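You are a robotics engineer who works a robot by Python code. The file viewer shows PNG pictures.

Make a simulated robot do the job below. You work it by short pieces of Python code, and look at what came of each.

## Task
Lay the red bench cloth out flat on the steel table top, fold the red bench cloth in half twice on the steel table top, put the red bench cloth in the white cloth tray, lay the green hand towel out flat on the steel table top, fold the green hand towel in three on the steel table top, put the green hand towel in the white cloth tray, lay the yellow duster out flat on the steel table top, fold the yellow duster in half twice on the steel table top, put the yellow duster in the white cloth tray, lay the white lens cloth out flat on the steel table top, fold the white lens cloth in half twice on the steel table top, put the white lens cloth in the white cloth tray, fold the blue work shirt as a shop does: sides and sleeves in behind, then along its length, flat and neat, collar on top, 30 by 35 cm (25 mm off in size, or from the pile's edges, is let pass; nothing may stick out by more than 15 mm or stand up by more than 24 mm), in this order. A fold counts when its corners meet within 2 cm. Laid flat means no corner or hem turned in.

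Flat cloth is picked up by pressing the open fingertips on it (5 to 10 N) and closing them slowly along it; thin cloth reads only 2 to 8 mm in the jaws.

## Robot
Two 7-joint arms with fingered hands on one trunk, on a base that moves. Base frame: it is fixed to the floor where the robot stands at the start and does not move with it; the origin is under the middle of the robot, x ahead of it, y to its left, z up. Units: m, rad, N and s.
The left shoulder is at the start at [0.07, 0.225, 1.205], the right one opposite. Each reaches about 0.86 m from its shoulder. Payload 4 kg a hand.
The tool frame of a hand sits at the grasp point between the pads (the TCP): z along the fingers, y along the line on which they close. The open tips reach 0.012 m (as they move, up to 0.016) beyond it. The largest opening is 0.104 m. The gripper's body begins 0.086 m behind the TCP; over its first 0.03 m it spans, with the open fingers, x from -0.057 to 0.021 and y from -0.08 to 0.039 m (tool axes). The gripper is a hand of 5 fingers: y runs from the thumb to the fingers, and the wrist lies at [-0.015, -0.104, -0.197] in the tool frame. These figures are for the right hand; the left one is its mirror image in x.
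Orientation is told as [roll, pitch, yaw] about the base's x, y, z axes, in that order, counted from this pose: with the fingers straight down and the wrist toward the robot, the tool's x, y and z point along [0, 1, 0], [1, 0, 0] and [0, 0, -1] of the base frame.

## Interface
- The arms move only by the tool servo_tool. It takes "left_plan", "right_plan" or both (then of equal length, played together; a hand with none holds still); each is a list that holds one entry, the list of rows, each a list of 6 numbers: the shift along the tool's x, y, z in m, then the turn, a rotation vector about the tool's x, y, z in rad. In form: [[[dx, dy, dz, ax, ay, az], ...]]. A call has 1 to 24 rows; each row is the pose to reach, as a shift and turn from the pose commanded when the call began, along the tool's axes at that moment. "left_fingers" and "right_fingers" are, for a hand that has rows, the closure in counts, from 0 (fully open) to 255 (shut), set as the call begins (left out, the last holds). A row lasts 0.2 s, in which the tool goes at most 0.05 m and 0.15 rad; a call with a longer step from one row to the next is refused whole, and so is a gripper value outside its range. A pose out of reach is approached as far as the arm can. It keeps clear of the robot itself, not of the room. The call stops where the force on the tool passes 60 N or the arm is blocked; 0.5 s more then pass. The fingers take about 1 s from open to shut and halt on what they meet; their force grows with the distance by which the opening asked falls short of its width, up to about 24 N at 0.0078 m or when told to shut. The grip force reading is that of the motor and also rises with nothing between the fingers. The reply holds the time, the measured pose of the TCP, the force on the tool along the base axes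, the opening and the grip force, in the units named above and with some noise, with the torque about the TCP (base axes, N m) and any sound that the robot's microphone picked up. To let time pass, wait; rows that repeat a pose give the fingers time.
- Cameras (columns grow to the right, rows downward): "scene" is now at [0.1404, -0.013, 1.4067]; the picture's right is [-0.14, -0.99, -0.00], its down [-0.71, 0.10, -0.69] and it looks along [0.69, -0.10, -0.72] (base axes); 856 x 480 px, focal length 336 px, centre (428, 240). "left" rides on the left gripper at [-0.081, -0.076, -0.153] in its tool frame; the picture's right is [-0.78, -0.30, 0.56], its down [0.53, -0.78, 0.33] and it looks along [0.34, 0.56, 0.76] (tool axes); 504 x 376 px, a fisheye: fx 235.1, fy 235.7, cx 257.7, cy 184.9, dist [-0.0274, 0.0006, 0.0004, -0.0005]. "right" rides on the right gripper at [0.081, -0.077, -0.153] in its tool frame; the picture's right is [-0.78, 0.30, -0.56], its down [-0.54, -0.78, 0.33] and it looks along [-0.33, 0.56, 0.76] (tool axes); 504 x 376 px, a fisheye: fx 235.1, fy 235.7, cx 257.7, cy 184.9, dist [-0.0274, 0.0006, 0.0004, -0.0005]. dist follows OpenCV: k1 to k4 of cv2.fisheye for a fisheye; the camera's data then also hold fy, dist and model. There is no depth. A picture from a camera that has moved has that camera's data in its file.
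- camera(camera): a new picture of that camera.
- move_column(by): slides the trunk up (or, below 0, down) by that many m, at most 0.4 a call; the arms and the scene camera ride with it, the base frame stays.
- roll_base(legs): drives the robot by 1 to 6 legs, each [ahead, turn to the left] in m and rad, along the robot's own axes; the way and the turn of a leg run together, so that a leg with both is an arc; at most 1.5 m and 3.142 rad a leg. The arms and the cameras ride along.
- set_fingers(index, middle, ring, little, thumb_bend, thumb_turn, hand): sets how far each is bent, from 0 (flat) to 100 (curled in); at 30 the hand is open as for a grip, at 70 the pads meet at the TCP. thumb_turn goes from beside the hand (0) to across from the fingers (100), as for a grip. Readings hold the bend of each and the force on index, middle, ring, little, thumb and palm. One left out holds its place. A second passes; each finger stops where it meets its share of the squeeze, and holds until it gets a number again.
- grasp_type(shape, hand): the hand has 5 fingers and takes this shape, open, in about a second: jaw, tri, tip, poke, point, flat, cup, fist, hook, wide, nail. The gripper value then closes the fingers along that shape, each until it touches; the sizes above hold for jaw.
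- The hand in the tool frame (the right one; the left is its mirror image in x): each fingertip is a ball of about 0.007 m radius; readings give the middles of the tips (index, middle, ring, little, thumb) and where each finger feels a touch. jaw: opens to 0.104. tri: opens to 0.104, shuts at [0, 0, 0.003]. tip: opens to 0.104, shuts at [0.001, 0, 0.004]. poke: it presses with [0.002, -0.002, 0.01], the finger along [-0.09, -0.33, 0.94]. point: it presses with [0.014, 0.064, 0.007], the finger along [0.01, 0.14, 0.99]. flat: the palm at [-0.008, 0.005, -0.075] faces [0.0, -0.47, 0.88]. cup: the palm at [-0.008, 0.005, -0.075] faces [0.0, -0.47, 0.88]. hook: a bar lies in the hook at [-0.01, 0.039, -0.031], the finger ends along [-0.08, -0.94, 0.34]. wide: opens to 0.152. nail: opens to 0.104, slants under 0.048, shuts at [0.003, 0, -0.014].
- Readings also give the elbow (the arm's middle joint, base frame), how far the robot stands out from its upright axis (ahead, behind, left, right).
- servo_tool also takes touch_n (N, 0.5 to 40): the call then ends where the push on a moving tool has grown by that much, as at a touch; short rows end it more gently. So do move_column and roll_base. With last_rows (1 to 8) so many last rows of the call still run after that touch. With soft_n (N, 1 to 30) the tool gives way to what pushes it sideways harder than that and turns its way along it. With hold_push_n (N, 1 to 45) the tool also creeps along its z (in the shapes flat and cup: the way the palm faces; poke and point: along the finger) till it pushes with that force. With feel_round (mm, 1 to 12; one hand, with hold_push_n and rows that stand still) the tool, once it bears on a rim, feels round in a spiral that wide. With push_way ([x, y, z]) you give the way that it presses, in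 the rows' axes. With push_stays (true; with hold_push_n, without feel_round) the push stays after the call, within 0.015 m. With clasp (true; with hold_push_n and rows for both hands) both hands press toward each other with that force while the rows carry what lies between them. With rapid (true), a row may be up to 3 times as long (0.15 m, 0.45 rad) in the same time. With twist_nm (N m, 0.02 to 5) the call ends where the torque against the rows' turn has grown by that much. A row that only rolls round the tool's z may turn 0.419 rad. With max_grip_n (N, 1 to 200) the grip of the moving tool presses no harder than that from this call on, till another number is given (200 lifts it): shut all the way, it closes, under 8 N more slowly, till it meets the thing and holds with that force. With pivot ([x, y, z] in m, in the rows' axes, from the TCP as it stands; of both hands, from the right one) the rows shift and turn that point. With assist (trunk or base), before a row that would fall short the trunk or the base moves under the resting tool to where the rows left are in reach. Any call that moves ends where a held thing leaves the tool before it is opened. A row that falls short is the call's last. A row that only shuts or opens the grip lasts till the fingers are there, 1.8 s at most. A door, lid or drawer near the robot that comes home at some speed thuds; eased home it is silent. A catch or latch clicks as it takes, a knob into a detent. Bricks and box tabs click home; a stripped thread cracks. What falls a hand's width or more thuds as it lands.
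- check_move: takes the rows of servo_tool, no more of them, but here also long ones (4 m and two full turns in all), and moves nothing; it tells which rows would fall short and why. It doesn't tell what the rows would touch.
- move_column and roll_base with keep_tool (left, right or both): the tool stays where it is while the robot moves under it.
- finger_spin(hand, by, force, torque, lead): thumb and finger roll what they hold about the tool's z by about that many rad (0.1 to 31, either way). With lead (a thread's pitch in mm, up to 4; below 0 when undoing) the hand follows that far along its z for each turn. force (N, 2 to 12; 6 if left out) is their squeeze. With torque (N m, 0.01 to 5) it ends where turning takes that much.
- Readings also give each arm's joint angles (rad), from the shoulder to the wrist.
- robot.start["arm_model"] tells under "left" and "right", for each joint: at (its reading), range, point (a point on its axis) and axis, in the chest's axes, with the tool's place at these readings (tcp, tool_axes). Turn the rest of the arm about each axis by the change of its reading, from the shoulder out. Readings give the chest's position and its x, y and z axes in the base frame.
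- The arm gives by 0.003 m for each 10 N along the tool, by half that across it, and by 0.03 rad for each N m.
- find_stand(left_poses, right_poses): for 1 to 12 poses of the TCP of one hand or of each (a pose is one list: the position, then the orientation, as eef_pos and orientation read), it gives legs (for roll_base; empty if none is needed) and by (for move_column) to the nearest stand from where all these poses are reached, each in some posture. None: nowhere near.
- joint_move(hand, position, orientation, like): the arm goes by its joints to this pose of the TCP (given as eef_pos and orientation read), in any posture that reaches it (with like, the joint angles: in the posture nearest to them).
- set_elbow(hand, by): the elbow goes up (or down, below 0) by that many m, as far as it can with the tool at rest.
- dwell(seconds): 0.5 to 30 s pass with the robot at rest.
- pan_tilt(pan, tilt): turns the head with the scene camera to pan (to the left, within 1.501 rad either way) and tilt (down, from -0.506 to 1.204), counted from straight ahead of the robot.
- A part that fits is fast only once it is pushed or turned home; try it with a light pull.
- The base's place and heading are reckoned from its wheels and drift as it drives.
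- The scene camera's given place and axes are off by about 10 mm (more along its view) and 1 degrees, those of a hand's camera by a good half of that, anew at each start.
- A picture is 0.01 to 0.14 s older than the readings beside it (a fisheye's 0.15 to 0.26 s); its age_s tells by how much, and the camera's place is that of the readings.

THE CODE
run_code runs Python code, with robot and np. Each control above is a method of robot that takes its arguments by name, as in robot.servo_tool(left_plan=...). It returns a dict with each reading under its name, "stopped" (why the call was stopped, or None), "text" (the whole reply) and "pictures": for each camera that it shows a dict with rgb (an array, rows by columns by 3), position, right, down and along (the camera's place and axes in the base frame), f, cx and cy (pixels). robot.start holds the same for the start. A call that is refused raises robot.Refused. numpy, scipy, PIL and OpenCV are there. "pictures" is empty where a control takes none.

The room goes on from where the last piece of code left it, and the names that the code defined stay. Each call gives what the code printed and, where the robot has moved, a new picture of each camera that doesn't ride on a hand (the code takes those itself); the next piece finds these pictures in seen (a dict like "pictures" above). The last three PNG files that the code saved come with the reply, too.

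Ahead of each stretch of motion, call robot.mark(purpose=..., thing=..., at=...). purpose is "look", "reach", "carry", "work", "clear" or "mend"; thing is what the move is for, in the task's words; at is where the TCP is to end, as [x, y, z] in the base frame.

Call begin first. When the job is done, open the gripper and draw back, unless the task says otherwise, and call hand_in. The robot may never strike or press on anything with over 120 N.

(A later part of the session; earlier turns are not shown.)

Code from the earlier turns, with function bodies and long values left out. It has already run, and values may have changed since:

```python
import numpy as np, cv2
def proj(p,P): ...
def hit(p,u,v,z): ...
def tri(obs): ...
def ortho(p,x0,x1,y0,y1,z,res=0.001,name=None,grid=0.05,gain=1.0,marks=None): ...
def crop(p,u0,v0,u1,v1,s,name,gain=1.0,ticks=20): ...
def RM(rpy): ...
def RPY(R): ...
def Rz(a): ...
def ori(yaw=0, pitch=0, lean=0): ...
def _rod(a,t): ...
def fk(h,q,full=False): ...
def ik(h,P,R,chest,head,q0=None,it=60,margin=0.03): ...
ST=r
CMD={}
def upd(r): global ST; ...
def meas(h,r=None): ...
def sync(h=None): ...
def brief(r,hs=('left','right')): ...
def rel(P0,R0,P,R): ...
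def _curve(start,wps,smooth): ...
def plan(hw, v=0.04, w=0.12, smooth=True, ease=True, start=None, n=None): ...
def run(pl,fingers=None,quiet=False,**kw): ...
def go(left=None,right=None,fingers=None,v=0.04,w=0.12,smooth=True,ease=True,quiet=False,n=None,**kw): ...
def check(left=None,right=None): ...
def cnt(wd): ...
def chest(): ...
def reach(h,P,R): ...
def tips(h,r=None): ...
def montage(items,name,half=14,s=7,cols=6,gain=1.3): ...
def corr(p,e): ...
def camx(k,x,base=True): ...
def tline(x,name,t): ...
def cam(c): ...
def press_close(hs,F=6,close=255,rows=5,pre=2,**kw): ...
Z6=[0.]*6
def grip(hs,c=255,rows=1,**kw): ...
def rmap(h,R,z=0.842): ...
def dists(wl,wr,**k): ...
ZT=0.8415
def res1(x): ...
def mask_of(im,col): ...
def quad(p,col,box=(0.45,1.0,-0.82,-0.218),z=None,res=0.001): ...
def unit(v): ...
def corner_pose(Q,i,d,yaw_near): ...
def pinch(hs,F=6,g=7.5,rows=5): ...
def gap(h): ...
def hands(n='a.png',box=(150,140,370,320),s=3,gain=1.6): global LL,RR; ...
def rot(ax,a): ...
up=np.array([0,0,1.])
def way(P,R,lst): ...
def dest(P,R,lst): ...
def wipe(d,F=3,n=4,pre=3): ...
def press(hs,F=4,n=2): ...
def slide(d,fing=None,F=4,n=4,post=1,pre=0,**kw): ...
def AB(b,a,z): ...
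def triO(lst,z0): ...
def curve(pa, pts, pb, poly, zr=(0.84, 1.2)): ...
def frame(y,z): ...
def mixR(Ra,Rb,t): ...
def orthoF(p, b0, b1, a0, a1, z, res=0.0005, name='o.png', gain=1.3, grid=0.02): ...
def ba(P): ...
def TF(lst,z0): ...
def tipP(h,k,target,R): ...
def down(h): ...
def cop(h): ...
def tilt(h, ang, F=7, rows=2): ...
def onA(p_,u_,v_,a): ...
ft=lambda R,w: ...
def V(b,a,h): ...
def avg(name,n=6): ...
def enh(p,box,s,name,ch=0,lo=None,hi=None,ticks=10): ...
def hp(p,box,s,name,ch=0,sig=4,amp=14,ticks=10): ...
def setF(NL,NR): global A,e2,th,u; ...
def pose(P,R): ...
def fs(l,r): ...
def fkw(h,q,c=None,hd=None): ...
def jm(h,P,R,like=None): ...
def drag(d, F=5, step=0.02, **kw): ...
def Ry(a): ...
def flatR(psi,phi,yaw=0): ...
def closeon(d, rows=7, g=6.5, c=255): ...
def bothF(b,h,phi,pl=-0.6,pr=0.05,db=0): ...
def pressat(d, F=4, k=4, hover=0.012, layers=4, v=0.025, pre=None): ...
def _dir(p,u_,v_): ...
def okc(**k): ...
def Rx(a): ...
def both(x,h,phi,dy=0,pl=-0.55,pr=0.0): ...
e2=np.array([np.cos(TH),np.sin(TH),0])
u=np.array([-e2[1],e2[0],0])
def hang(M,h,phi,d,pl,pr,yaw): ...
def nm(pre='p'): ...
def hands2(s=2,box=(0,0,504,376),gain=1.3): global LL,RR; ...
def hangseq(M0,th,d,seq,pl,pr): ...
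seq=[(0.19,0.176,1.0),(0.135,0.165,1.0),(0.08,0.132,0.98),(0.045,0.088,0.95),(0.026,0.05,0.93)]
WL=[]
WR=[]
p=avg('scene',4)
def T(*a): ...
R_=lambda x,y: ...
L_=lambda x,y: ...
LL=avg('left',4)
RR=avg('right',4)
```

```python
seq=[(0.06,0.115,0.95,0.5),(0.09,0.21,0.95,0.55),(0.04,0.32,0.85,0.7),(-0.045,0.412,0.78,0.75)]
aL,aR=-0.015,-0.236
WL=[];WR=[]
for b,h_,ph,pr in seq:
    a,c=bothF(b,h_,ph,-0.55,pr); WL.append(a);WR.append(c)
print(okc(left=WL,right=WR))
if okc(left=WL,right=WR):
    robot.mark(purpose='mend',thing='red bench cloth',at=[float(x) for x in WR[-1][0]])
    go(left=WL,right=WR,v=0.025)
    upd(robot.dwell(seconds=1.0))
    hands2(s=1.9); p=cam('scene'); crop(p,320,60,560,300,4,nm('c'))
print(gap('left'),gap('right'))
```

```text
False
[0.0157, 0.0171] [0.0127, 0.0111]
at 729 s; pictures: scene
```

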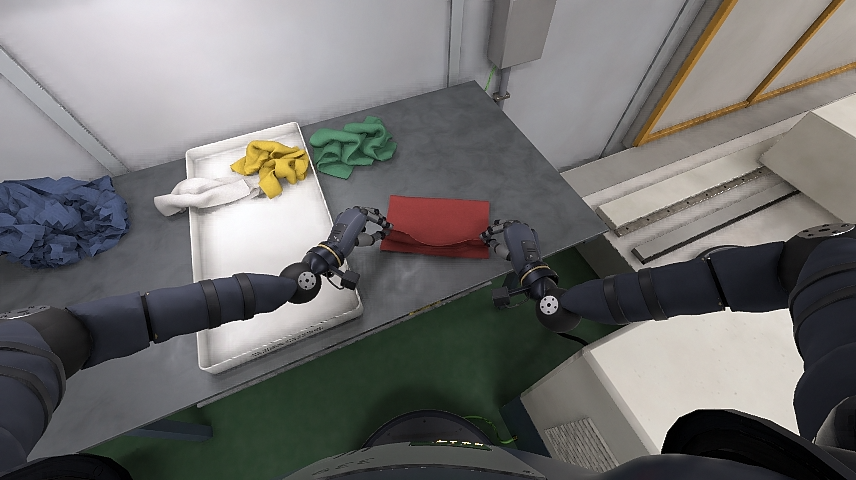

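```python
def FS(seq,pl=-0.55):
    WL=[];WR=[]
    for b,h_,ph,pr,*r in seq:
        a,c=bothF(b,h_,ph,r[0] if r else pl,pr); WL.append(a);WR.append(c)
    return WL,WR
done=False
for b,ph,pr in ((-0.03,0.65,0.8),(-0.02,0.6,0.85),(0.0,0.65,0.8),(0.01,0.7,0.8)):
    WL,WR=FS([(0.06,0.115,0.95,0.5),(0.09,0.21,0.9,0.6),(0.05,0.32,0.8,0.75),(b,0.412,ph,pr)])
    ok=okc(left=WL,right=WR); print(b,ph,pr,ok)
    if ok:
        robot.mark(purpose='mend',thing='red bench cloth',at=[float(x) for x in WR[-1][0]])
        go(left=WL,right=WR,v=0.025)
        upd(robot.dwell(seconds=1.0))
        hands2(s=1.9); p=cam('scene'); crop(p,320,60,560,300,4,nm('c')); break
print(gap('left'),gap('right'))
```

```text
-0.03 0.65 0.8 False
-0.02 0.6 0.85 True
left p [0.5981, -0.2921, 1.2537] o [-0.554, -0.97, -0.512] F [0.1, 0.2, 0.6] w 0.0001 gf 7.1 ff [0.0, 0.0, 0.0, 0.1, 0.0, 0.1] el [0.5122, 0.2157, 1.2907]
right p [0.4872, -0.4812, 1.2552] o [0.85, -0.97, -0.525] F [-0.7, -0.2, -0.2] w 0.0001 gf 6.3 ff [0.1, 0.0, 0.1, 0.0, 0.1, 0.0] el [0.0426, -0.7325, 1.3092]
t 733.2 stopped None 
[0.0156, 0.0169] [0.0123, 0.0114]
at 737 s; pictures: scene, h14.png, c15.png
```

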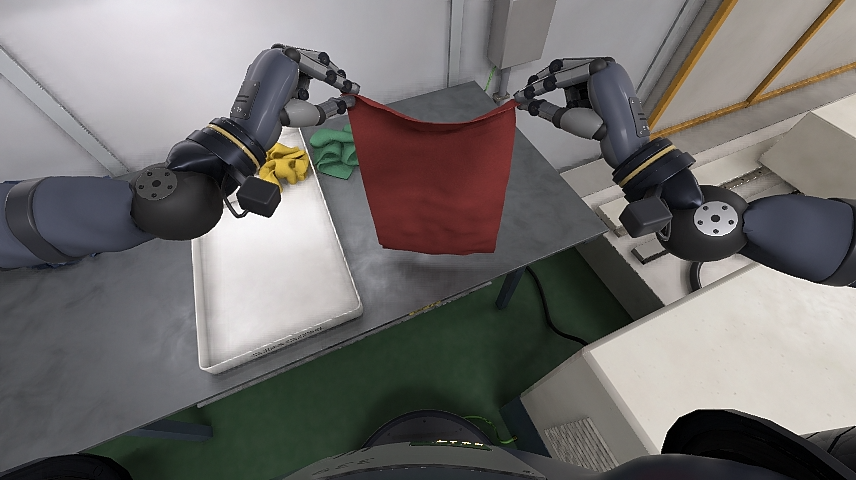

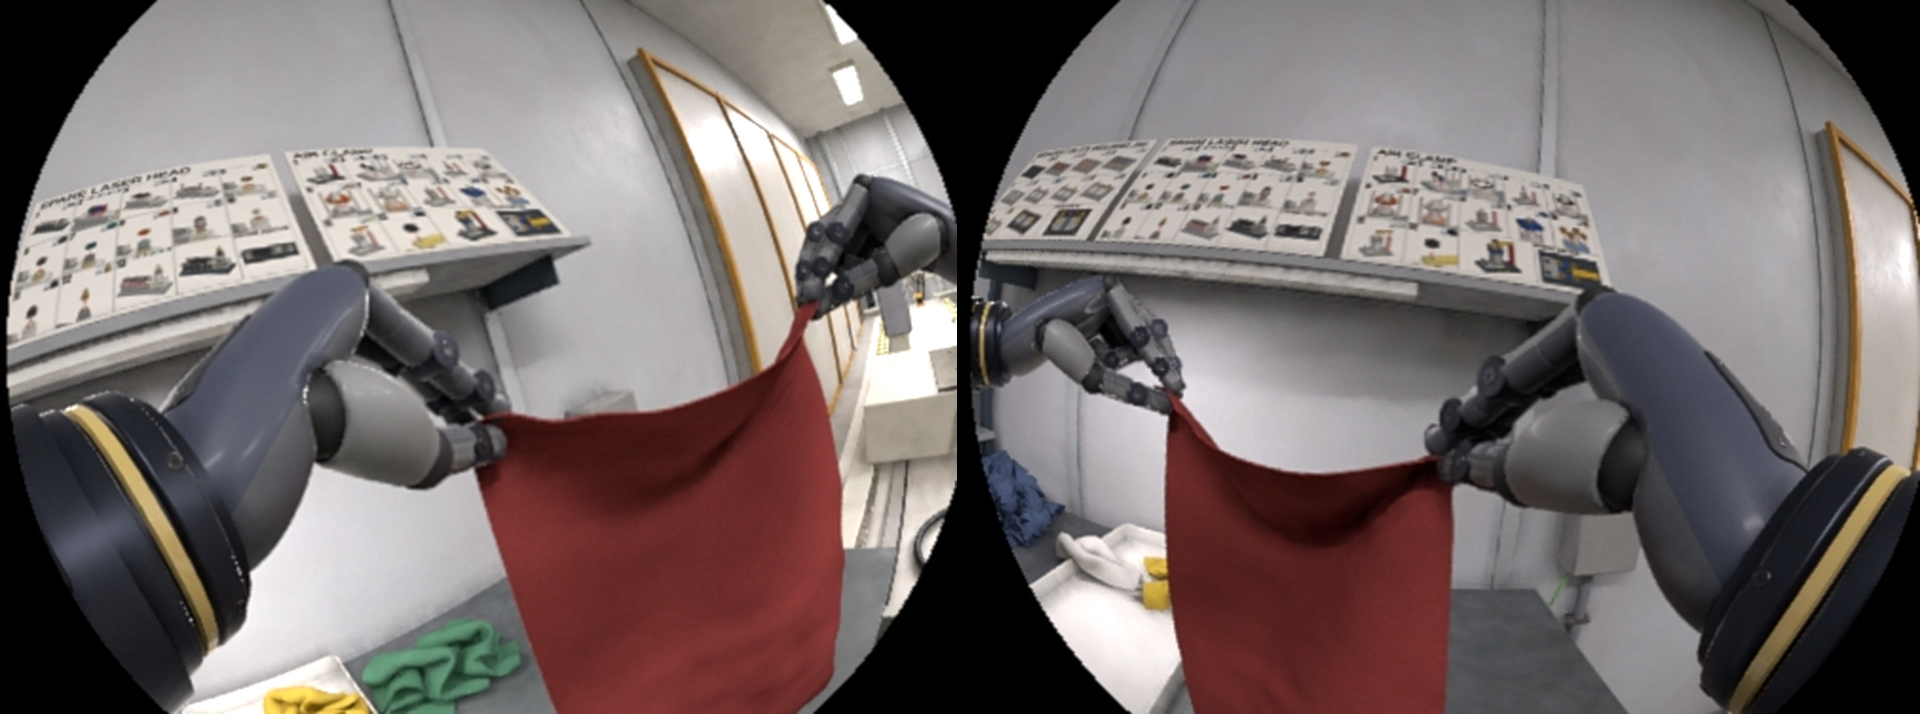

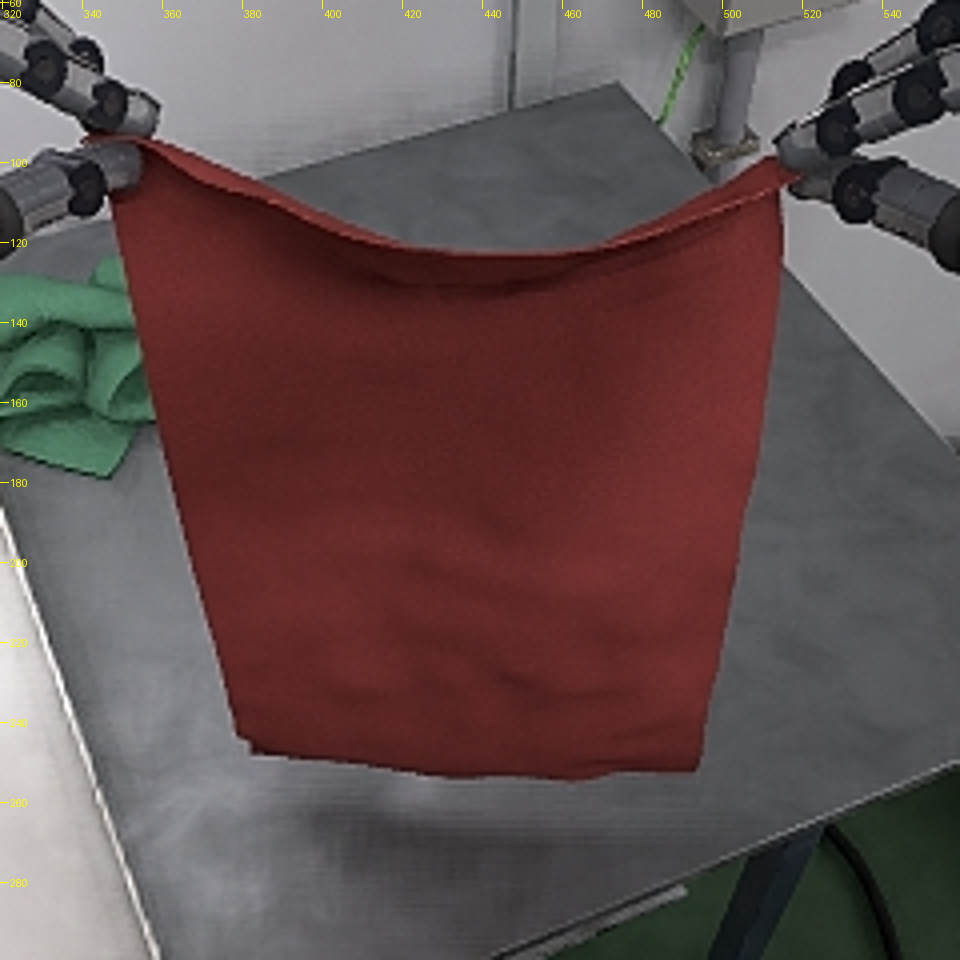

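```python
import time
t0=time.time()
res=[]
for yaw,M in ((-0.15,(0.425,-0.46)),(-0.1,(0.43,-0.50)),(-0.25,(0.415,-0.46)),(-0.15,(0.425,-0.42))):
    for phi in (0.3,0.6,0.9):
        l=[pl for pl in (-0.55,-0.9,-1.2) if okc(left=[hang(M,0.40,phi,0.218,pl,0,yaw)[0],hang(M,0.32,phi,0.218,pl,0,yaw)[0]])]
        r=[pr for pr in (0.3,0.6,0.9) if okc(right=[hang(M,0.40,phi,0.218,0,pr,yaw)[1],hang(M,0.32,phi,0.218,0,pr,yaw)[1]])]
        print(yaw,M,phi,l,r)
print(time.time()-t0)
```

```text
-0.15 (0.425, -0.46) 0.3 [-0.9, -1.2] [0.3, 0.6, 0.9]
-0.15 (0.425, -0.46) 0.6 [-1.2] [0.6, 0.9]
-0.15 (0.425, -0.46) 0.9 [] [0.6, 0.9]
-0.1 (0.43, -0.5) 0.3 [-0.55, -0.9, -1.2] [0.3, 0.6, 0.9]
-0.1 (0.43, -0.5) 0.6 [-0.55, -0.9, -1.2] [0.3, 0.6, 0.9]
-0.1 (0.43, -0.5) 0.9 [-1.2] [0.3, 0.6, 0.9]
-0.25 (0.415, -0.46) 0.3 [-0.9, -1.2] [0.6, 0.9]
-0.25 (0.415, -0.46) 0.6 [-1.2] [0.6, 0.9]
-0.25 (0.415, -0.46) 0.9 [] [0.6, 0.9]
-0.15 (0.425, -0.42) 0.3 [-1.2] [0.6, 0.9]
-0.15 (0.425, -0.42) 0.6 [] [0.6, 0.9]
-0.15 (0.425, -0.42) 0.9 [] [0.6, 0.9]
9.026310443878174
at 737 s; pictures: scene
```

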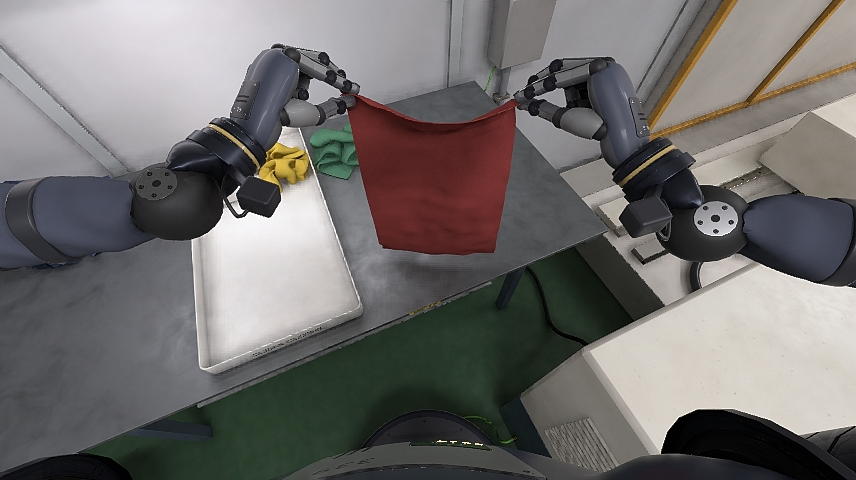

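```python
def HS(seq,d):
    WL=[];WR=[]
    for M,h_,ph,pl,pr,yaw in seq:
        a,c=hang(M,h_,ph,d,pl,pr,yaw); WL.append(a);WR.append(c)
    return WL,WR
s1=[((0.47,-0.46),0.41,0.6,-0.8,0.75,-0.25),((0.41,-0.51),0.385,0.6,-1.0,0.6,-0.05),((0.41,-0.51),0.29,0.6,-1.0,0.6,-0.05)]
s2=[((0.50,-0.51),0.25,0.75,-0.85,0.55,-0.12),((0.60,-0.51),0.195,0.9,-0.65,0.5,-0.22),((0.69,-0.505),0.17,1.0,-0.5,0.45,-0.35),((0.755,-0.50),0.18,1.0,-0.45,0.45,-0.45)]
W1=HS(s1,0.218); W2=HS(s2,0.218)
print(okc(left=W1[0],right=W1[1]),okc(left=W1[0]+W2[0],right=W1[1]+W2[1]))
if okc(left=W1[0]+W2[0],right=W1[1]+W2[1]):
    robot.mark(purpose='mend',thing='red bench cloth',at=[float(x) for x in W1[1][-1][0]])
    go(left=W1[0],right=W1[1],v=0.025)
    p=cam('scene'); crop(p,320,100,640,400,3,nm('c'))
```

```text
True True
left p [0.4158, -0.4039, 1.132] o [-1.005, -0.973, -0.045] F [0.2, 0.7, -0.3] w 0.0001 gf 6.4 ff [0.0, 0.0, 0.0, 0.0, 0.1, 0.1] el [0.513, -0.0099, 1.1279]
right p [0.4032, -0.6174, 1.1313] o [0.598, -0.97, -0.045] F [-0.2, -0.5, 0.3] w 0.0001 gf 6.2 ff [0.0, 0.0, 0.0, 0.0, 0.0, 0.1] el [-0.0433, -0.7131, 1.3136]
t 740.0 stopped None
at 741 s; pictures: scene, c16.png
```

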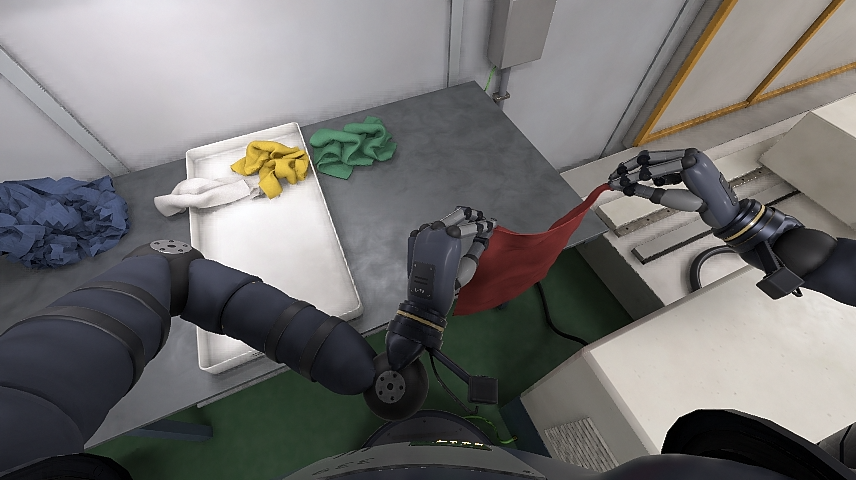

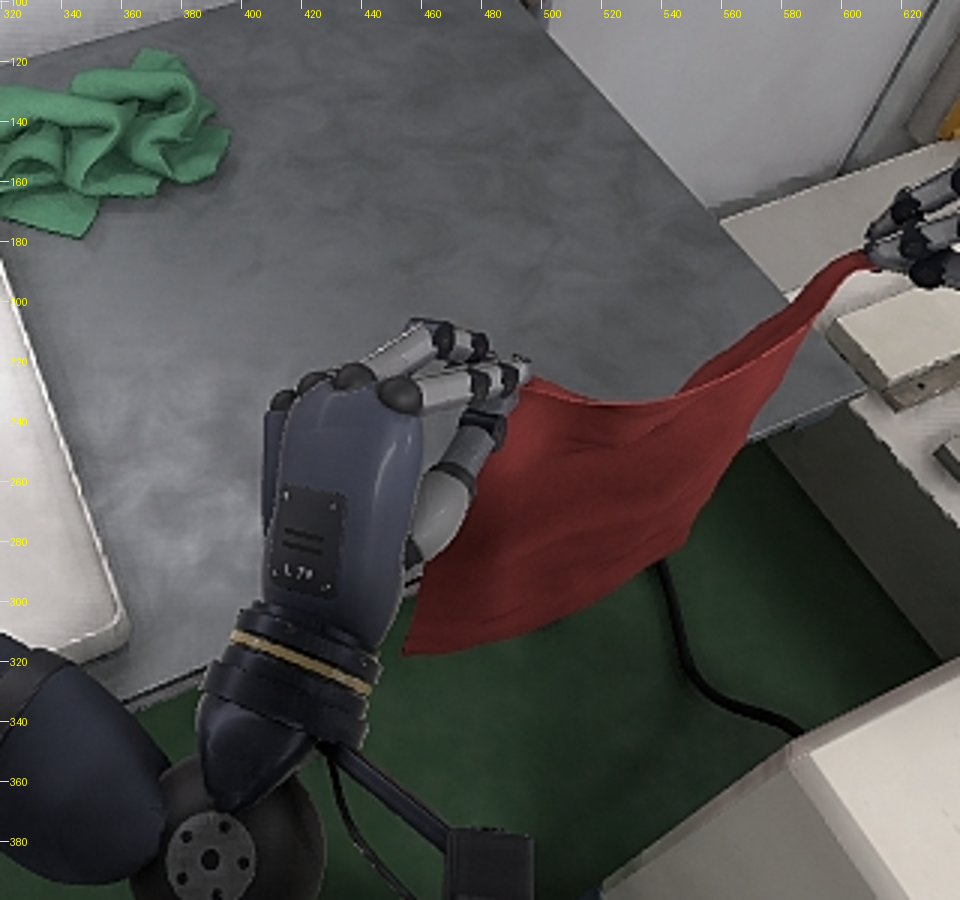

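```python
robot.mark(purpose='work',thing='red bench cloth',at=[float(x) for x in W2[1][-1][0]])
go(left=W2[0],right=W2[1],v=0.025)
hands2(s=1.9); p=cam('scene'); crop(p,340,100,580,320,4,nm('c'))
print(gap('left'),gap('right'))
```

```text
left p [0.8016, -0.4024, 1.0195] o [-0.454, -0.568, -0.449] F [-0.5, 0.2, -1.3] w 0.0001 gf 6.9 ff [0.0, 0.0, 0.0, 0.1, 0.1, 0.0] el [0.5625, 0.019, 1.2338]
right p [0.7068, -0.5996, 1.0234] o [0.446, -0.572, -0.452] F [0.1, 0.6, 0.7] w 0.0001 gf 6.1 ff [0.0, 0.0, 0.1, 0.0, 0.0, 0.1] el [0.2463, -0.6879, 1.2708]
t 745.5 stopped None 
[0.016, 0.0174] [0.0131, 0.0116]
at 746 s; pictures: scene, h17.png, c18.png
```

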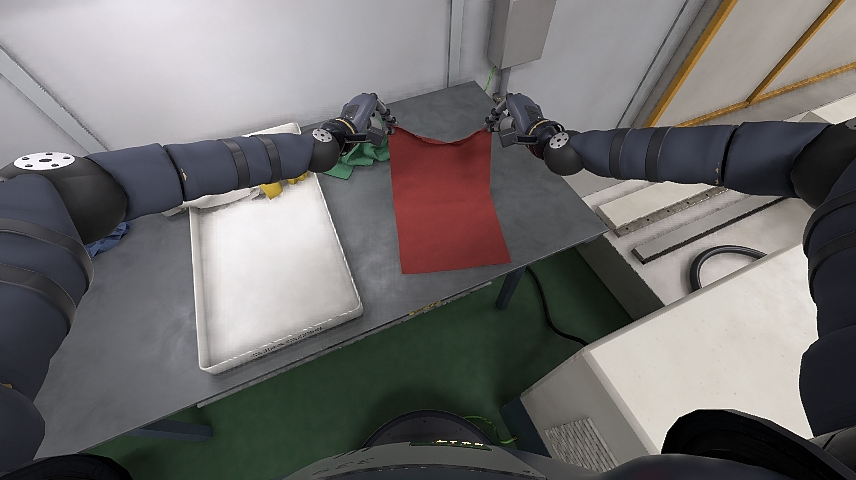

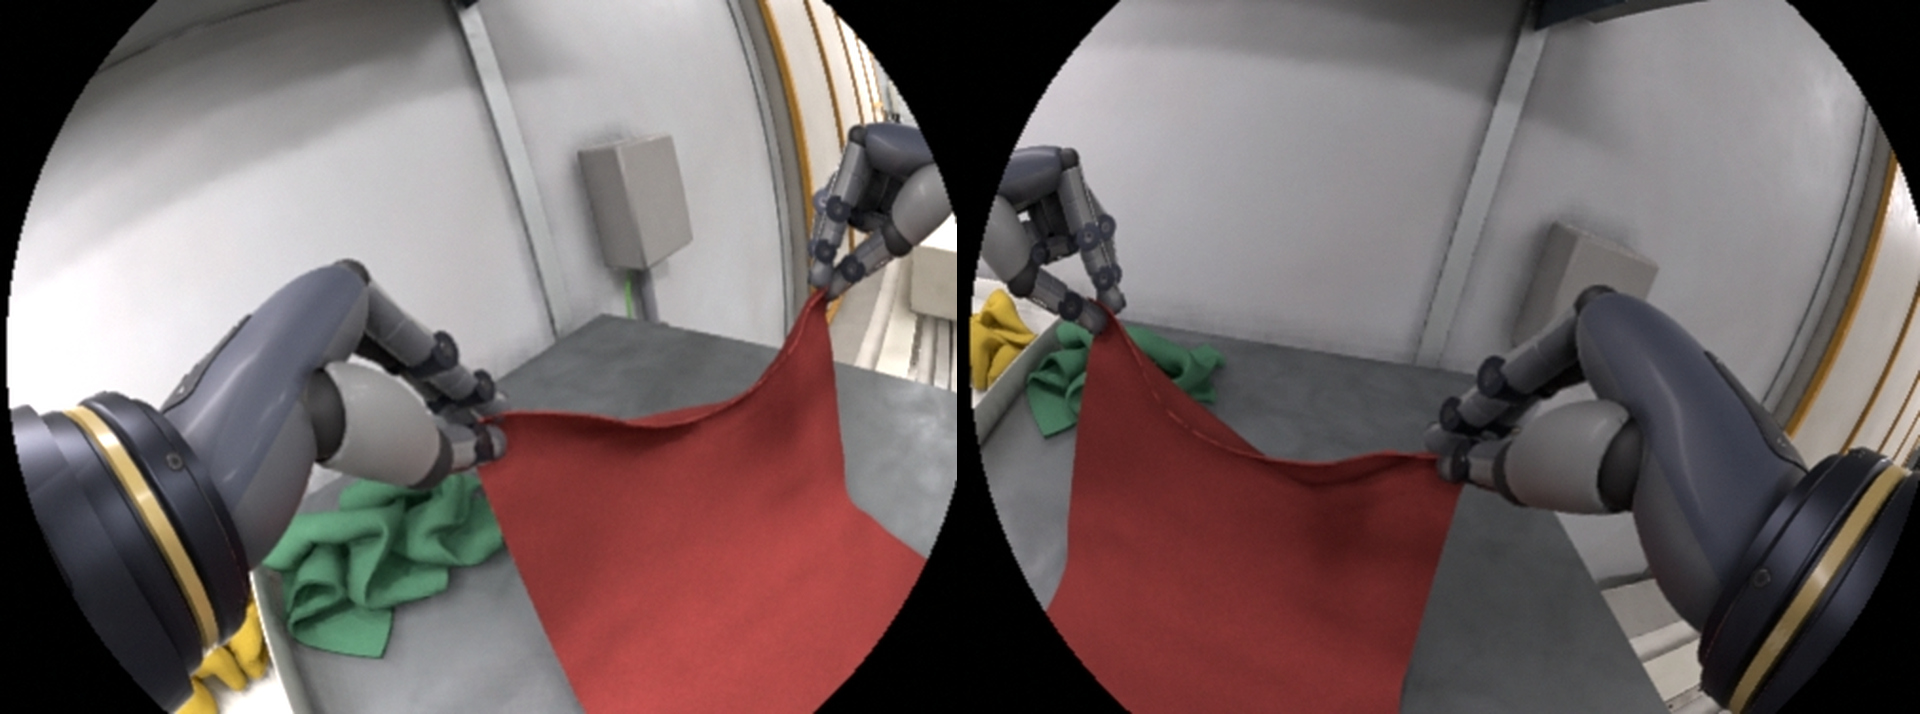

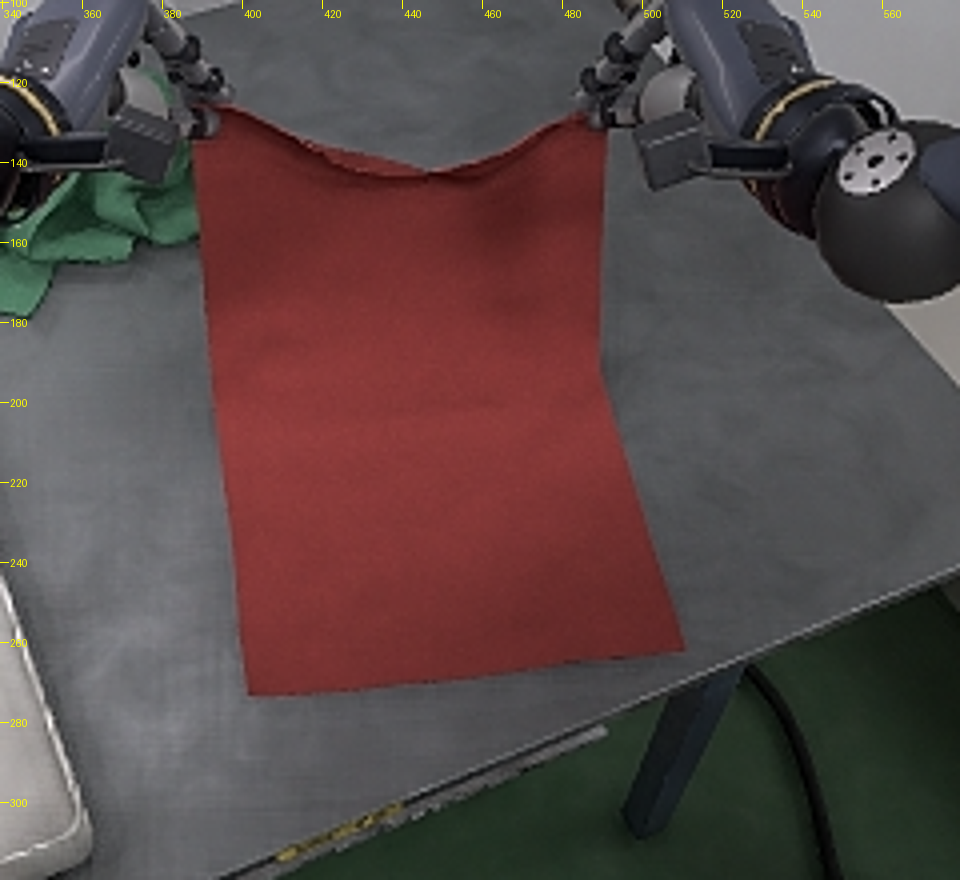

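```python
p=avg('scene',4)
NL=hit(p,401.5,273.3,ZT+0.002); NR=hit(p,510.5,261.8,ZT+0.002); print(NL,NR)
setF(NL,NR)
print('hands b,a',ba(meas('left')[0]),ba(meas('right')[0]), 'NR',ba(NR))
print(ba(hit(p,393.5,205,ZT+0.003)),ba(hit(p,490,194,ZT+0.003)))
aL,aR=-0.013,-0.237
WL,WR=FS([(0.215,0.165,1.0,0.45),(0.15,0.168,1.0,0.45),(0.09,0.138,0.98,0.45),(0.048,0.092,0.95,0.45),(0.026,0.05,0.93,0.45)],pl=-0.55)
print(okc(left=WL,right=WR)); print(WL[-1][0],WR[-1][0], WR[-1][0]+WR[-1][1]@np.array([-0.015,-0.104,-0.197]))
```

```text
[ 0.5451 -0.3126  0.8435] [ 0.4713 -0.5451  0.8435]
A [ 0.5451 -0.3126  0.8415] th -0.308 len 0.2439
hands b,a [ 0.2716 -0.008   0.178 ] [ 0.241  -0.2246  0.1819] NR [ 0.     -0.2439  0.002 ]
[0.1933 0.0061 0.003 ] [ 0.1997 -0.2409  0.003 ]
True
[ 0.566  -0.3328  0.8915] [ 0.4981 -0.5463  0.8915] [ 0.2913 -0.5847  0.9663]
at 746 s; pictures: scene
```

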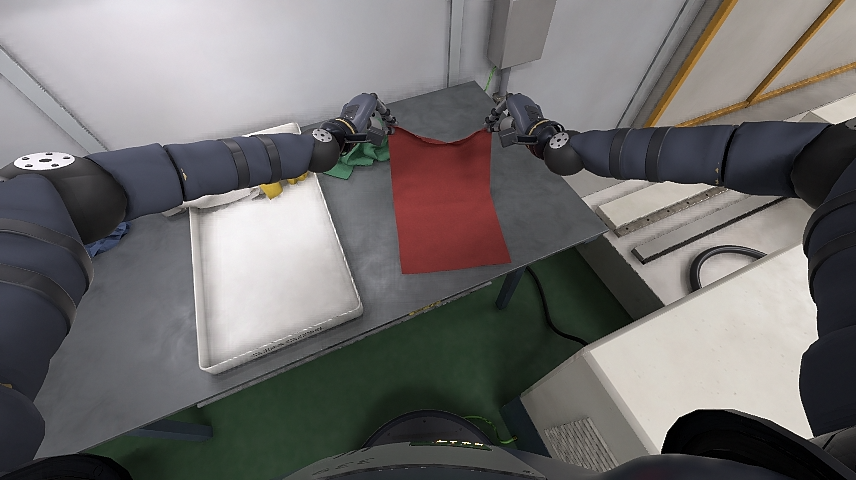

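```python
WL,WR=FS([(0.215,0.165,1.0,0.45),(0.15,0.168,1.0,0.45),(0.09,0.138,1.0,0.45),(0.048,0.092,1.02,0.45),(0.024,0.048,1.03,0.45)],pl=-0.55)
if okc(left=WL,right=WR):
    robot.mark(purpose='work',thing='red bench cloth',at=[float(x) for x in WR[-1][0]])
    go(left=WL,right=WR,v=0.022)
    hands2(s=1.9); p=cam('scene'); crop(p,340,160,580,320,4,nm('c'))
print(gap('left'),gap('right'))
```

```text
left p [0.5622, -0.3337, 0.8889] o [-0.552, -0.546, -0.306] F [-0.7, 0.4, 0.3] w 0.0001 gf 7.0 ff [0.1, 0.0, 0.0, 0.0, 0.0, 0.1] el [0.5046, 0.086, 1.1336]
right p [0.4935, -0.5464, 0.8915] o [0.446, -0.545, -0.307] F [0.6, -0.6, -0.4] w 0.0001 gf 6.9 ff [0.1, 0.0, 0.1, 0.1, 0.0, 0.0] el [0.126, -0.7165, 1.212]
t 749.5 stopped None 
[0.016, 0.0174] [0.0131, 0.0116]
at 750 s; pictures: scene, h19.png, c20.png
```

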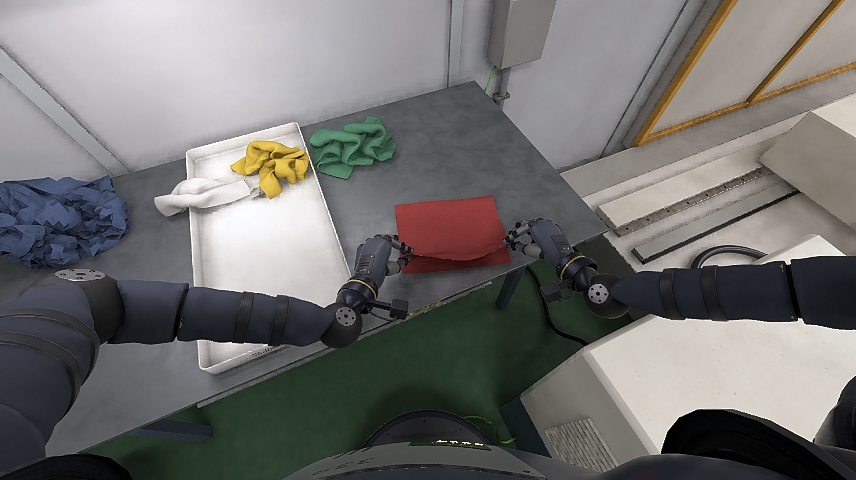

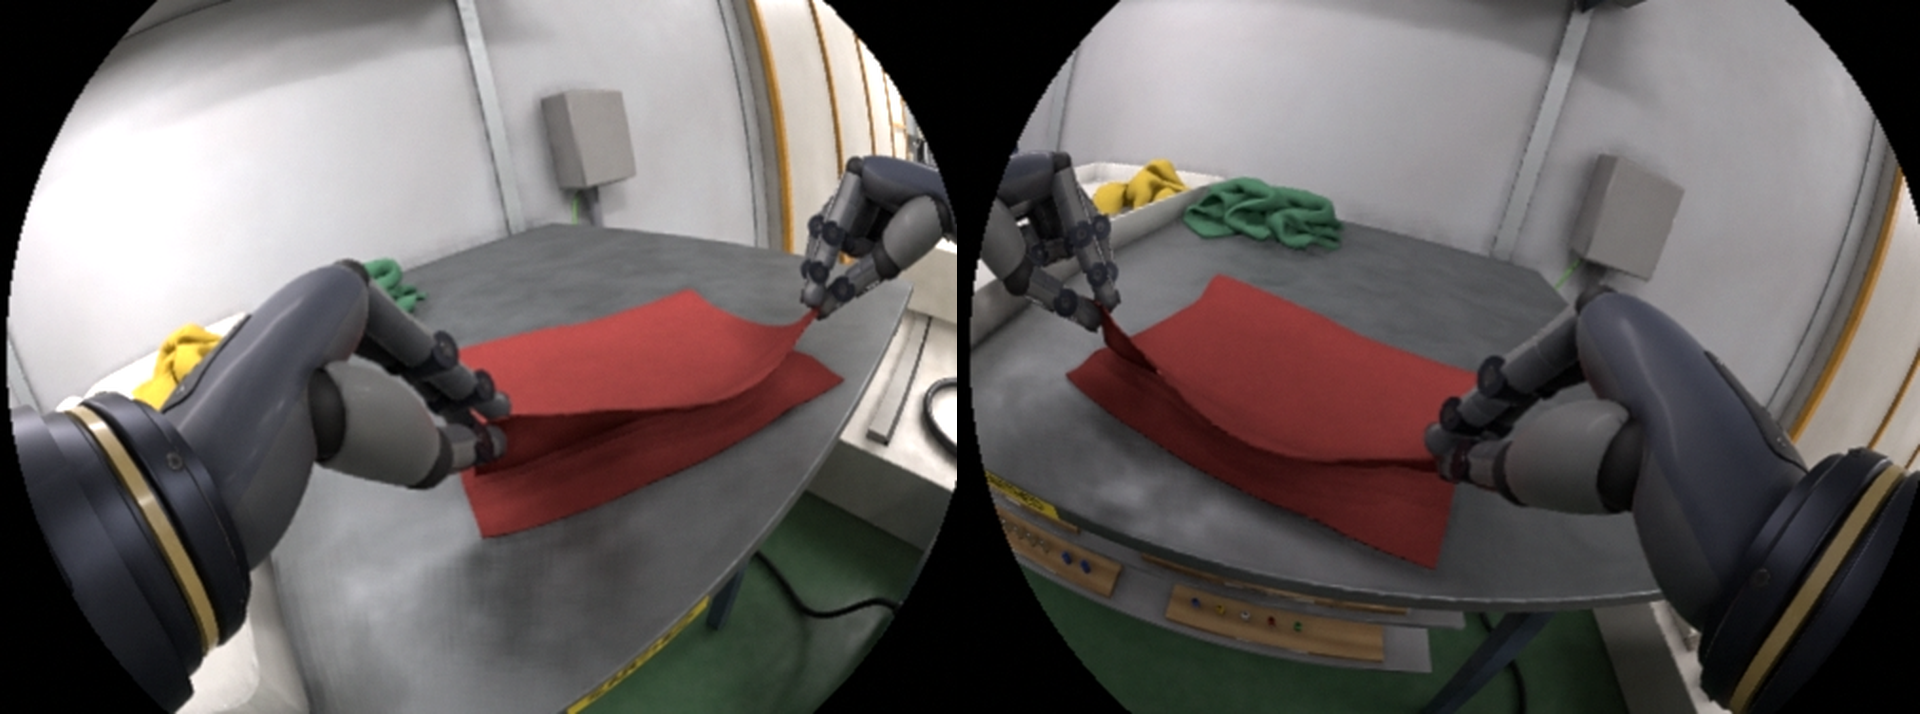

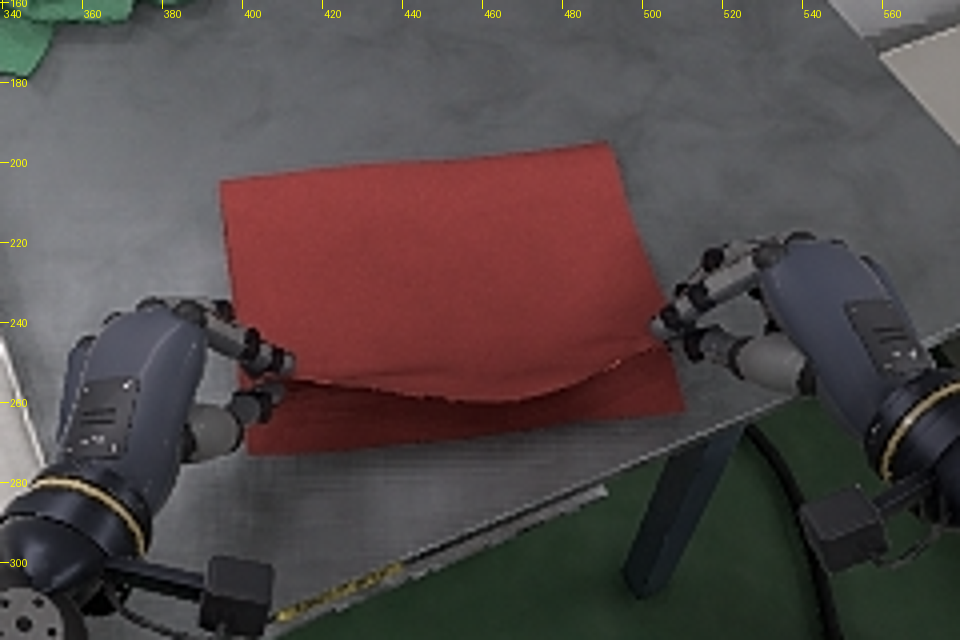

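```python
a,_=bothF(0.009,0.021,1.0,-0.55,0.45); _,c=bothF(0.004,0.021,1.05,-0.55,0.45)
robot.mark(purpose='work',thing='red bench cloth',at=[float(x) for x in c[0]])
go(left=[a],right=[c],v=0.015,quiet=True)
def release(hs=('left','right'),w=0.014,back=None,rise=0.003,upz=0.05,rows=5):
    a={}
    for h in hs:
        P,R=CMD[h]; a[h+'_plan']=[[rel(P,R,P+up*rise*min(1,(k+1)/3),R) for k in range(rows)]]; a[h+'_fingers']=cnt(w)
    r=upd(robot.servo_tool(**a)); sync()
    print([gap(h) for h in hs])
robot.mark(purpose='clear',thing='red bench cloth',at=[float(x) for x in c[0]-e2*0.04+up*0.06])
release()
W={}
for h,sg in (('left',1),('right',-1)):
    P,R=CMD[h]; W[h]=[(P-e2*0.022+up*0.006+u*sg*0.004,R),(P-e2*0.04+up*0.06+u*sg*0.012,R)]
go(**W,v=0.02)
hands2(s=1.9); p=cam('scene'); crop(p,340,160,580,320,4,nm('c'))
```

```text
[[0.0301, 0.031], [0.0312, 0.0301]]
left p [0.5143, -0.3039, 0.9256] o [-0.554, -0.57, -0.306] F [-0.4, 0.0, 0.1] w 0.0148 gf 0.1 ff [0.1, 0.1, 0.1, 0.0, 0.0, 0.0] el [0.5008, 0.1143, 1.1341]
right p [0.4338, -0.538, 0.9263] o [0.446, -0.518, -0.31] F [0.2, 1.0, -0.1] w 0.0141 gf 0.0 ff [0.0, 0.0, 0.0, 0.0, 0.0, 0.0] el [0.0725, -0.7267, 1.2392]
t 754.3 stopped None
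at 754 s; pictures: scene, h21.png, c22.png
```

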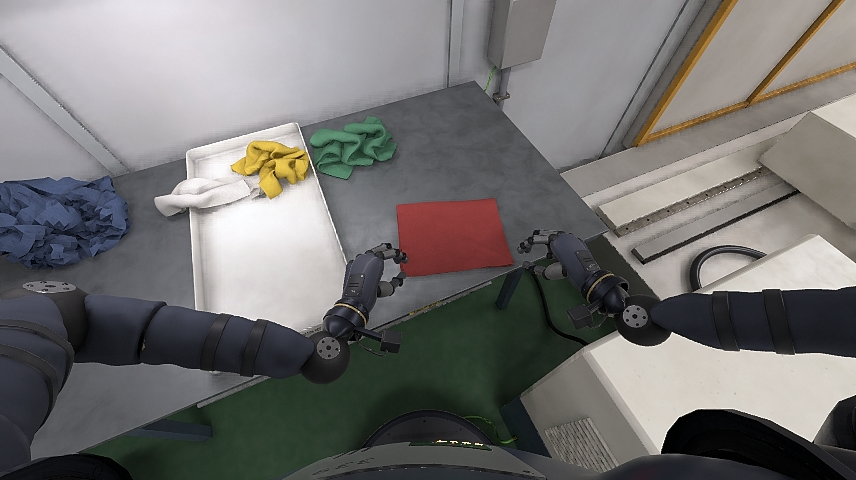

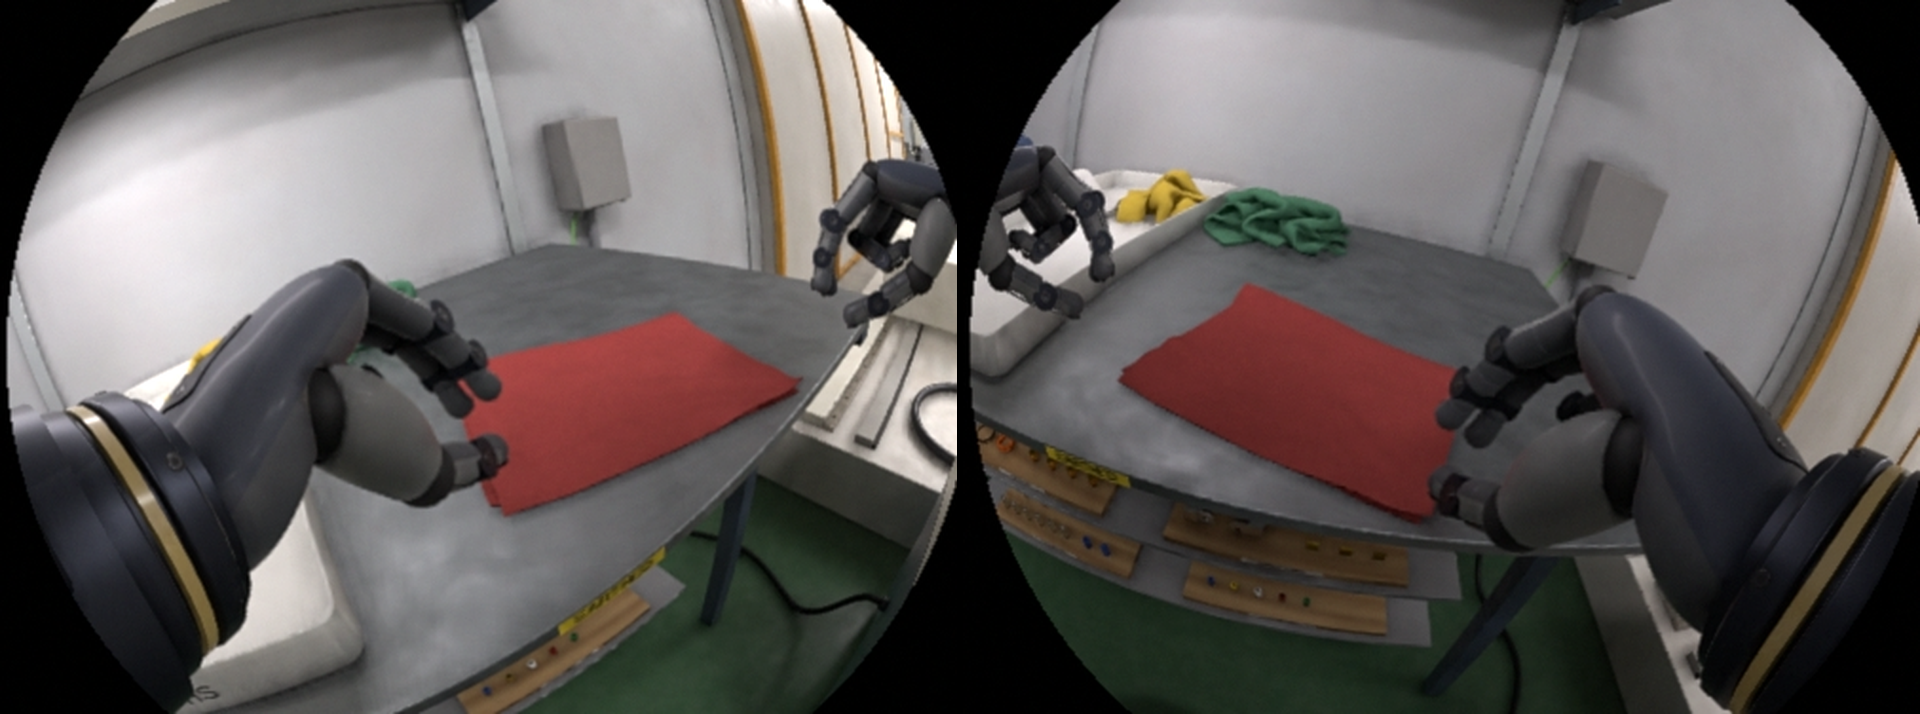

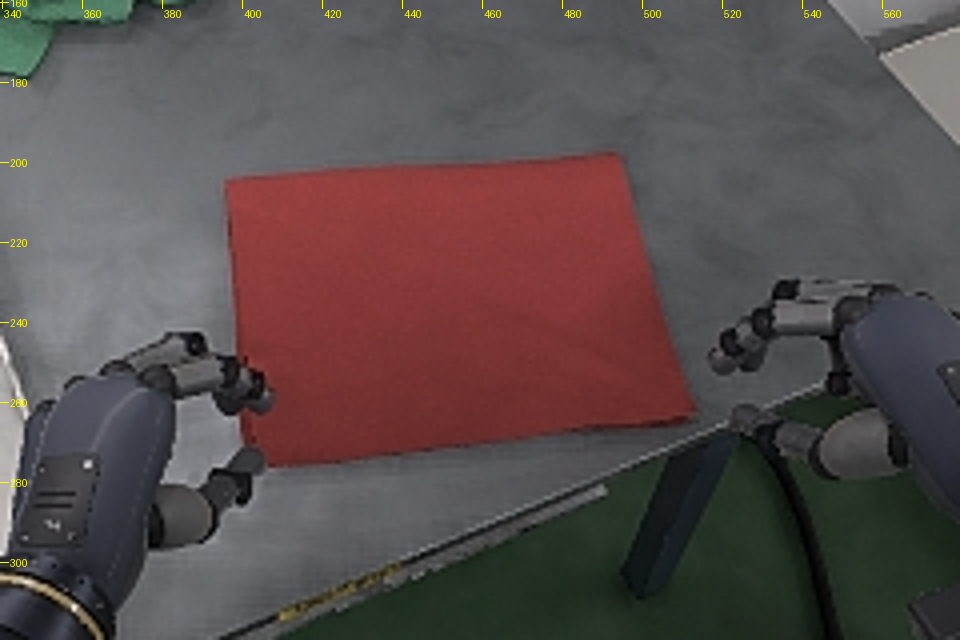

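```python
p=avg('scene',4)
Q=np.array([hit(p,*q,ZT+0.004) for q in ((403,276.5),(512.5,263.5),(494.5,197.5),(396,204))]); print(Q.round(4))
C0=Q.mean(0); d_=(Q[0]-Q[1])+(Q[3]-Q[2]); th0=np.arctan2(d_[1],d_[0])-np.pi/2; print(C0,th0,[np.linalg.norm(Q[i]-Q[i-1]).round(4) for i in range(4)])
from scipy.interpolate import CubicSpline
def steer_poses(C0,th0,path,con,yaws,phi,n,layers=2,k=4):
    # path: list of (x,y,theta) ; con: {h:(b,a)} from centre ; yaws {h:(y0,y1)}
    pts=np.array([[C0[0],C0[1],th0]]+[list(q) for q in path]); cs=CubicSpline(np.linspace(0,1,len(pts)),pts,bc_type='natural') if len(pts)>2 else (lambda s: pts[0]+(pts[1]-pts[0])*s)
    out={h:[] for h in con}
    for i in range(n+1):
        s=i/n; s=0.5*s+0.5*(3*s*s-2*s**3); x,y,t=cs(s); f=(t-th0)/(pts[-1,2]-th0) if abs(pts[-1,2]-th0)>0.05 else s
        for h,(b,a) in con.items():
            R=flatR(0,phi,yaws[h][0]+(yaws[h][1]-yaws[h][0])*f)
            pt=np.array([x+b*np.cos(t)-a*np.sin(t),y+b*np.sin(t)+a*np.cos(t),ZT+0.007+0.0012*layers])
            out[h].append((tipP(h,k,pt,R),R))
    return out
con={'left':(-0.055,0.05),'right':(0.055,-0.05)}
SP=steer_poses(C0,th0,[(0.603,-0.40,-0.98),(0.5405,-0.345,-np.pi/2)],con,{'left':(-0.15,-1.05),'right':(0.75,-0.15)},1.15,16)
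print(SP['left'][0][0],SP['right'][0][0],SP['left'][-1][0],SP['right'][-1][0])
pre={h:[(SP[h][0][0]+up*0.045,SP[h][0][1])] for h in SP}
print(okc(left=pre['left']+SP['left'][::2],right=pre['right']+SP['right'][::2]))
for i in (0,8,16): P,R=SP['right'][i]; print((P+R@np.array([-0.015,-0.104,-0.197])).round(3))
```

```text
[[ 0.5353 -0.3124  0.8455]
 [ 0.4648 -0.5458  0.8455]
 [ 0.6469 -0.6065  0.8455]
 [ 0.7307 -0.3719  0.8455]]
[ 0.5944 -0.4591  0.8455] -0.31839893150569654 [np.float64(0.2042), np.float64(0.2438), np.float64(0.192), np.float64(0.2492)]
[ 0.5701 -0.3963  0.8595] [ 0.6399 -0.5146  0.8597] [ 0.5967 -0.3008  0.8595] [ 0.5033 -0.4012  0.8597]
True
[ 0.522 -0.645  0.997]
[ 0.439 -0.531  0.997]
[ 0.328 -0.39   0.997]
at 754 s; pictures: scene
```

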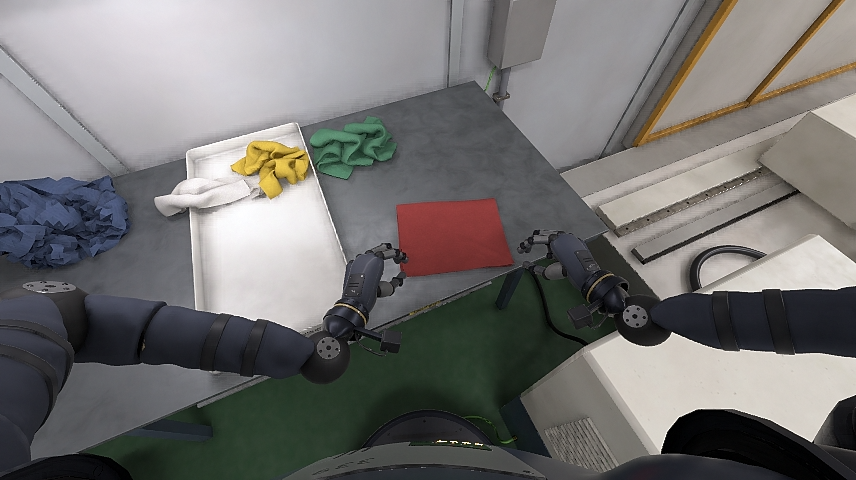

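```python
robot.mark(purpose='reach',thing='red bench cloth',at=[float(x) for x in SP['right'][0][0]])
go(left=[(SP['left'][0][0]+up*0.04,SP['left'][0][1]),(SP['left'][0][0]+up*0.004,SP['left'][0][1])],right=[(SP['right'][0][0]+up*0.04,SP['right'][0][1]),(SP['right'][0][0]+up*0.004,SP['right'][0][1])],v=0.03)
def pw(phi): return [0.0,-float(np.cos(phi)),float(np.sin(phi))]
def press2(hs,phi,F=3,n=3,rows=3):
    for k in range(n):
        r=upd(robot.servo_tool(**{h+'_plan':[[Z6]*rows] for h in hs},hold_push_n=F,push_way=pw(phi))); print('press',[(r[h+'_eef_pos'],r[h+'_force'],r[h+'_finger forces']) for h in hs])
        if min(ST[h+'_force'][2] for h in hs)>F*0.6: break
    sync()
press2(['left','right'],1.15,F=3)
```

```text
left p [0.5696, -0.398, 0.8639] o [0.002, -0.419, -0.148] F [0.3, -0.7, 0.6] w 0.0148 gf 0.1 ff [0.0, 0.0, 0.1, 0.0, 0.1, 0.1] el [0.4791, -0.0734, 1.1032]
right p [0.6392, -0.5132, 0.8648] o [-0.003, -0.418, 0.75] F [-0.1, 1.0, -0.8] w 0.014 gf 0.1 ff [0.0, 0.1, 0.1, 0.1, 0.0, 0.1] el [0.3016, -0.6364, 1.2289]
t 757.1 stopped None 
press [([0.5692, -0.3983, 0.8595], [1.0, -0.1, 0.0], [0.0, 0.0, 0.0, 0.0, 0.0, 0.0]), ([0.6379, -0.513, 0.8609], [-0.7, -0.1, -0.7], [0.0, 0.1, 0.0, 0.1, 0.1, 0.0])]
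press [([0.5691, -0.3992, 0.8583], [-0.3, 0.4, 3.4], [0.0, 0.0, 0.0, 0.0, 0.1, 0.0]), ([0.6382, -0.5134, 0.8576], [-0.6, -0.3, 1.8], [0.0, 0.0, 0.0, 0.1, 0.0, 0.0])]
at 759 s; pictures: scene
```

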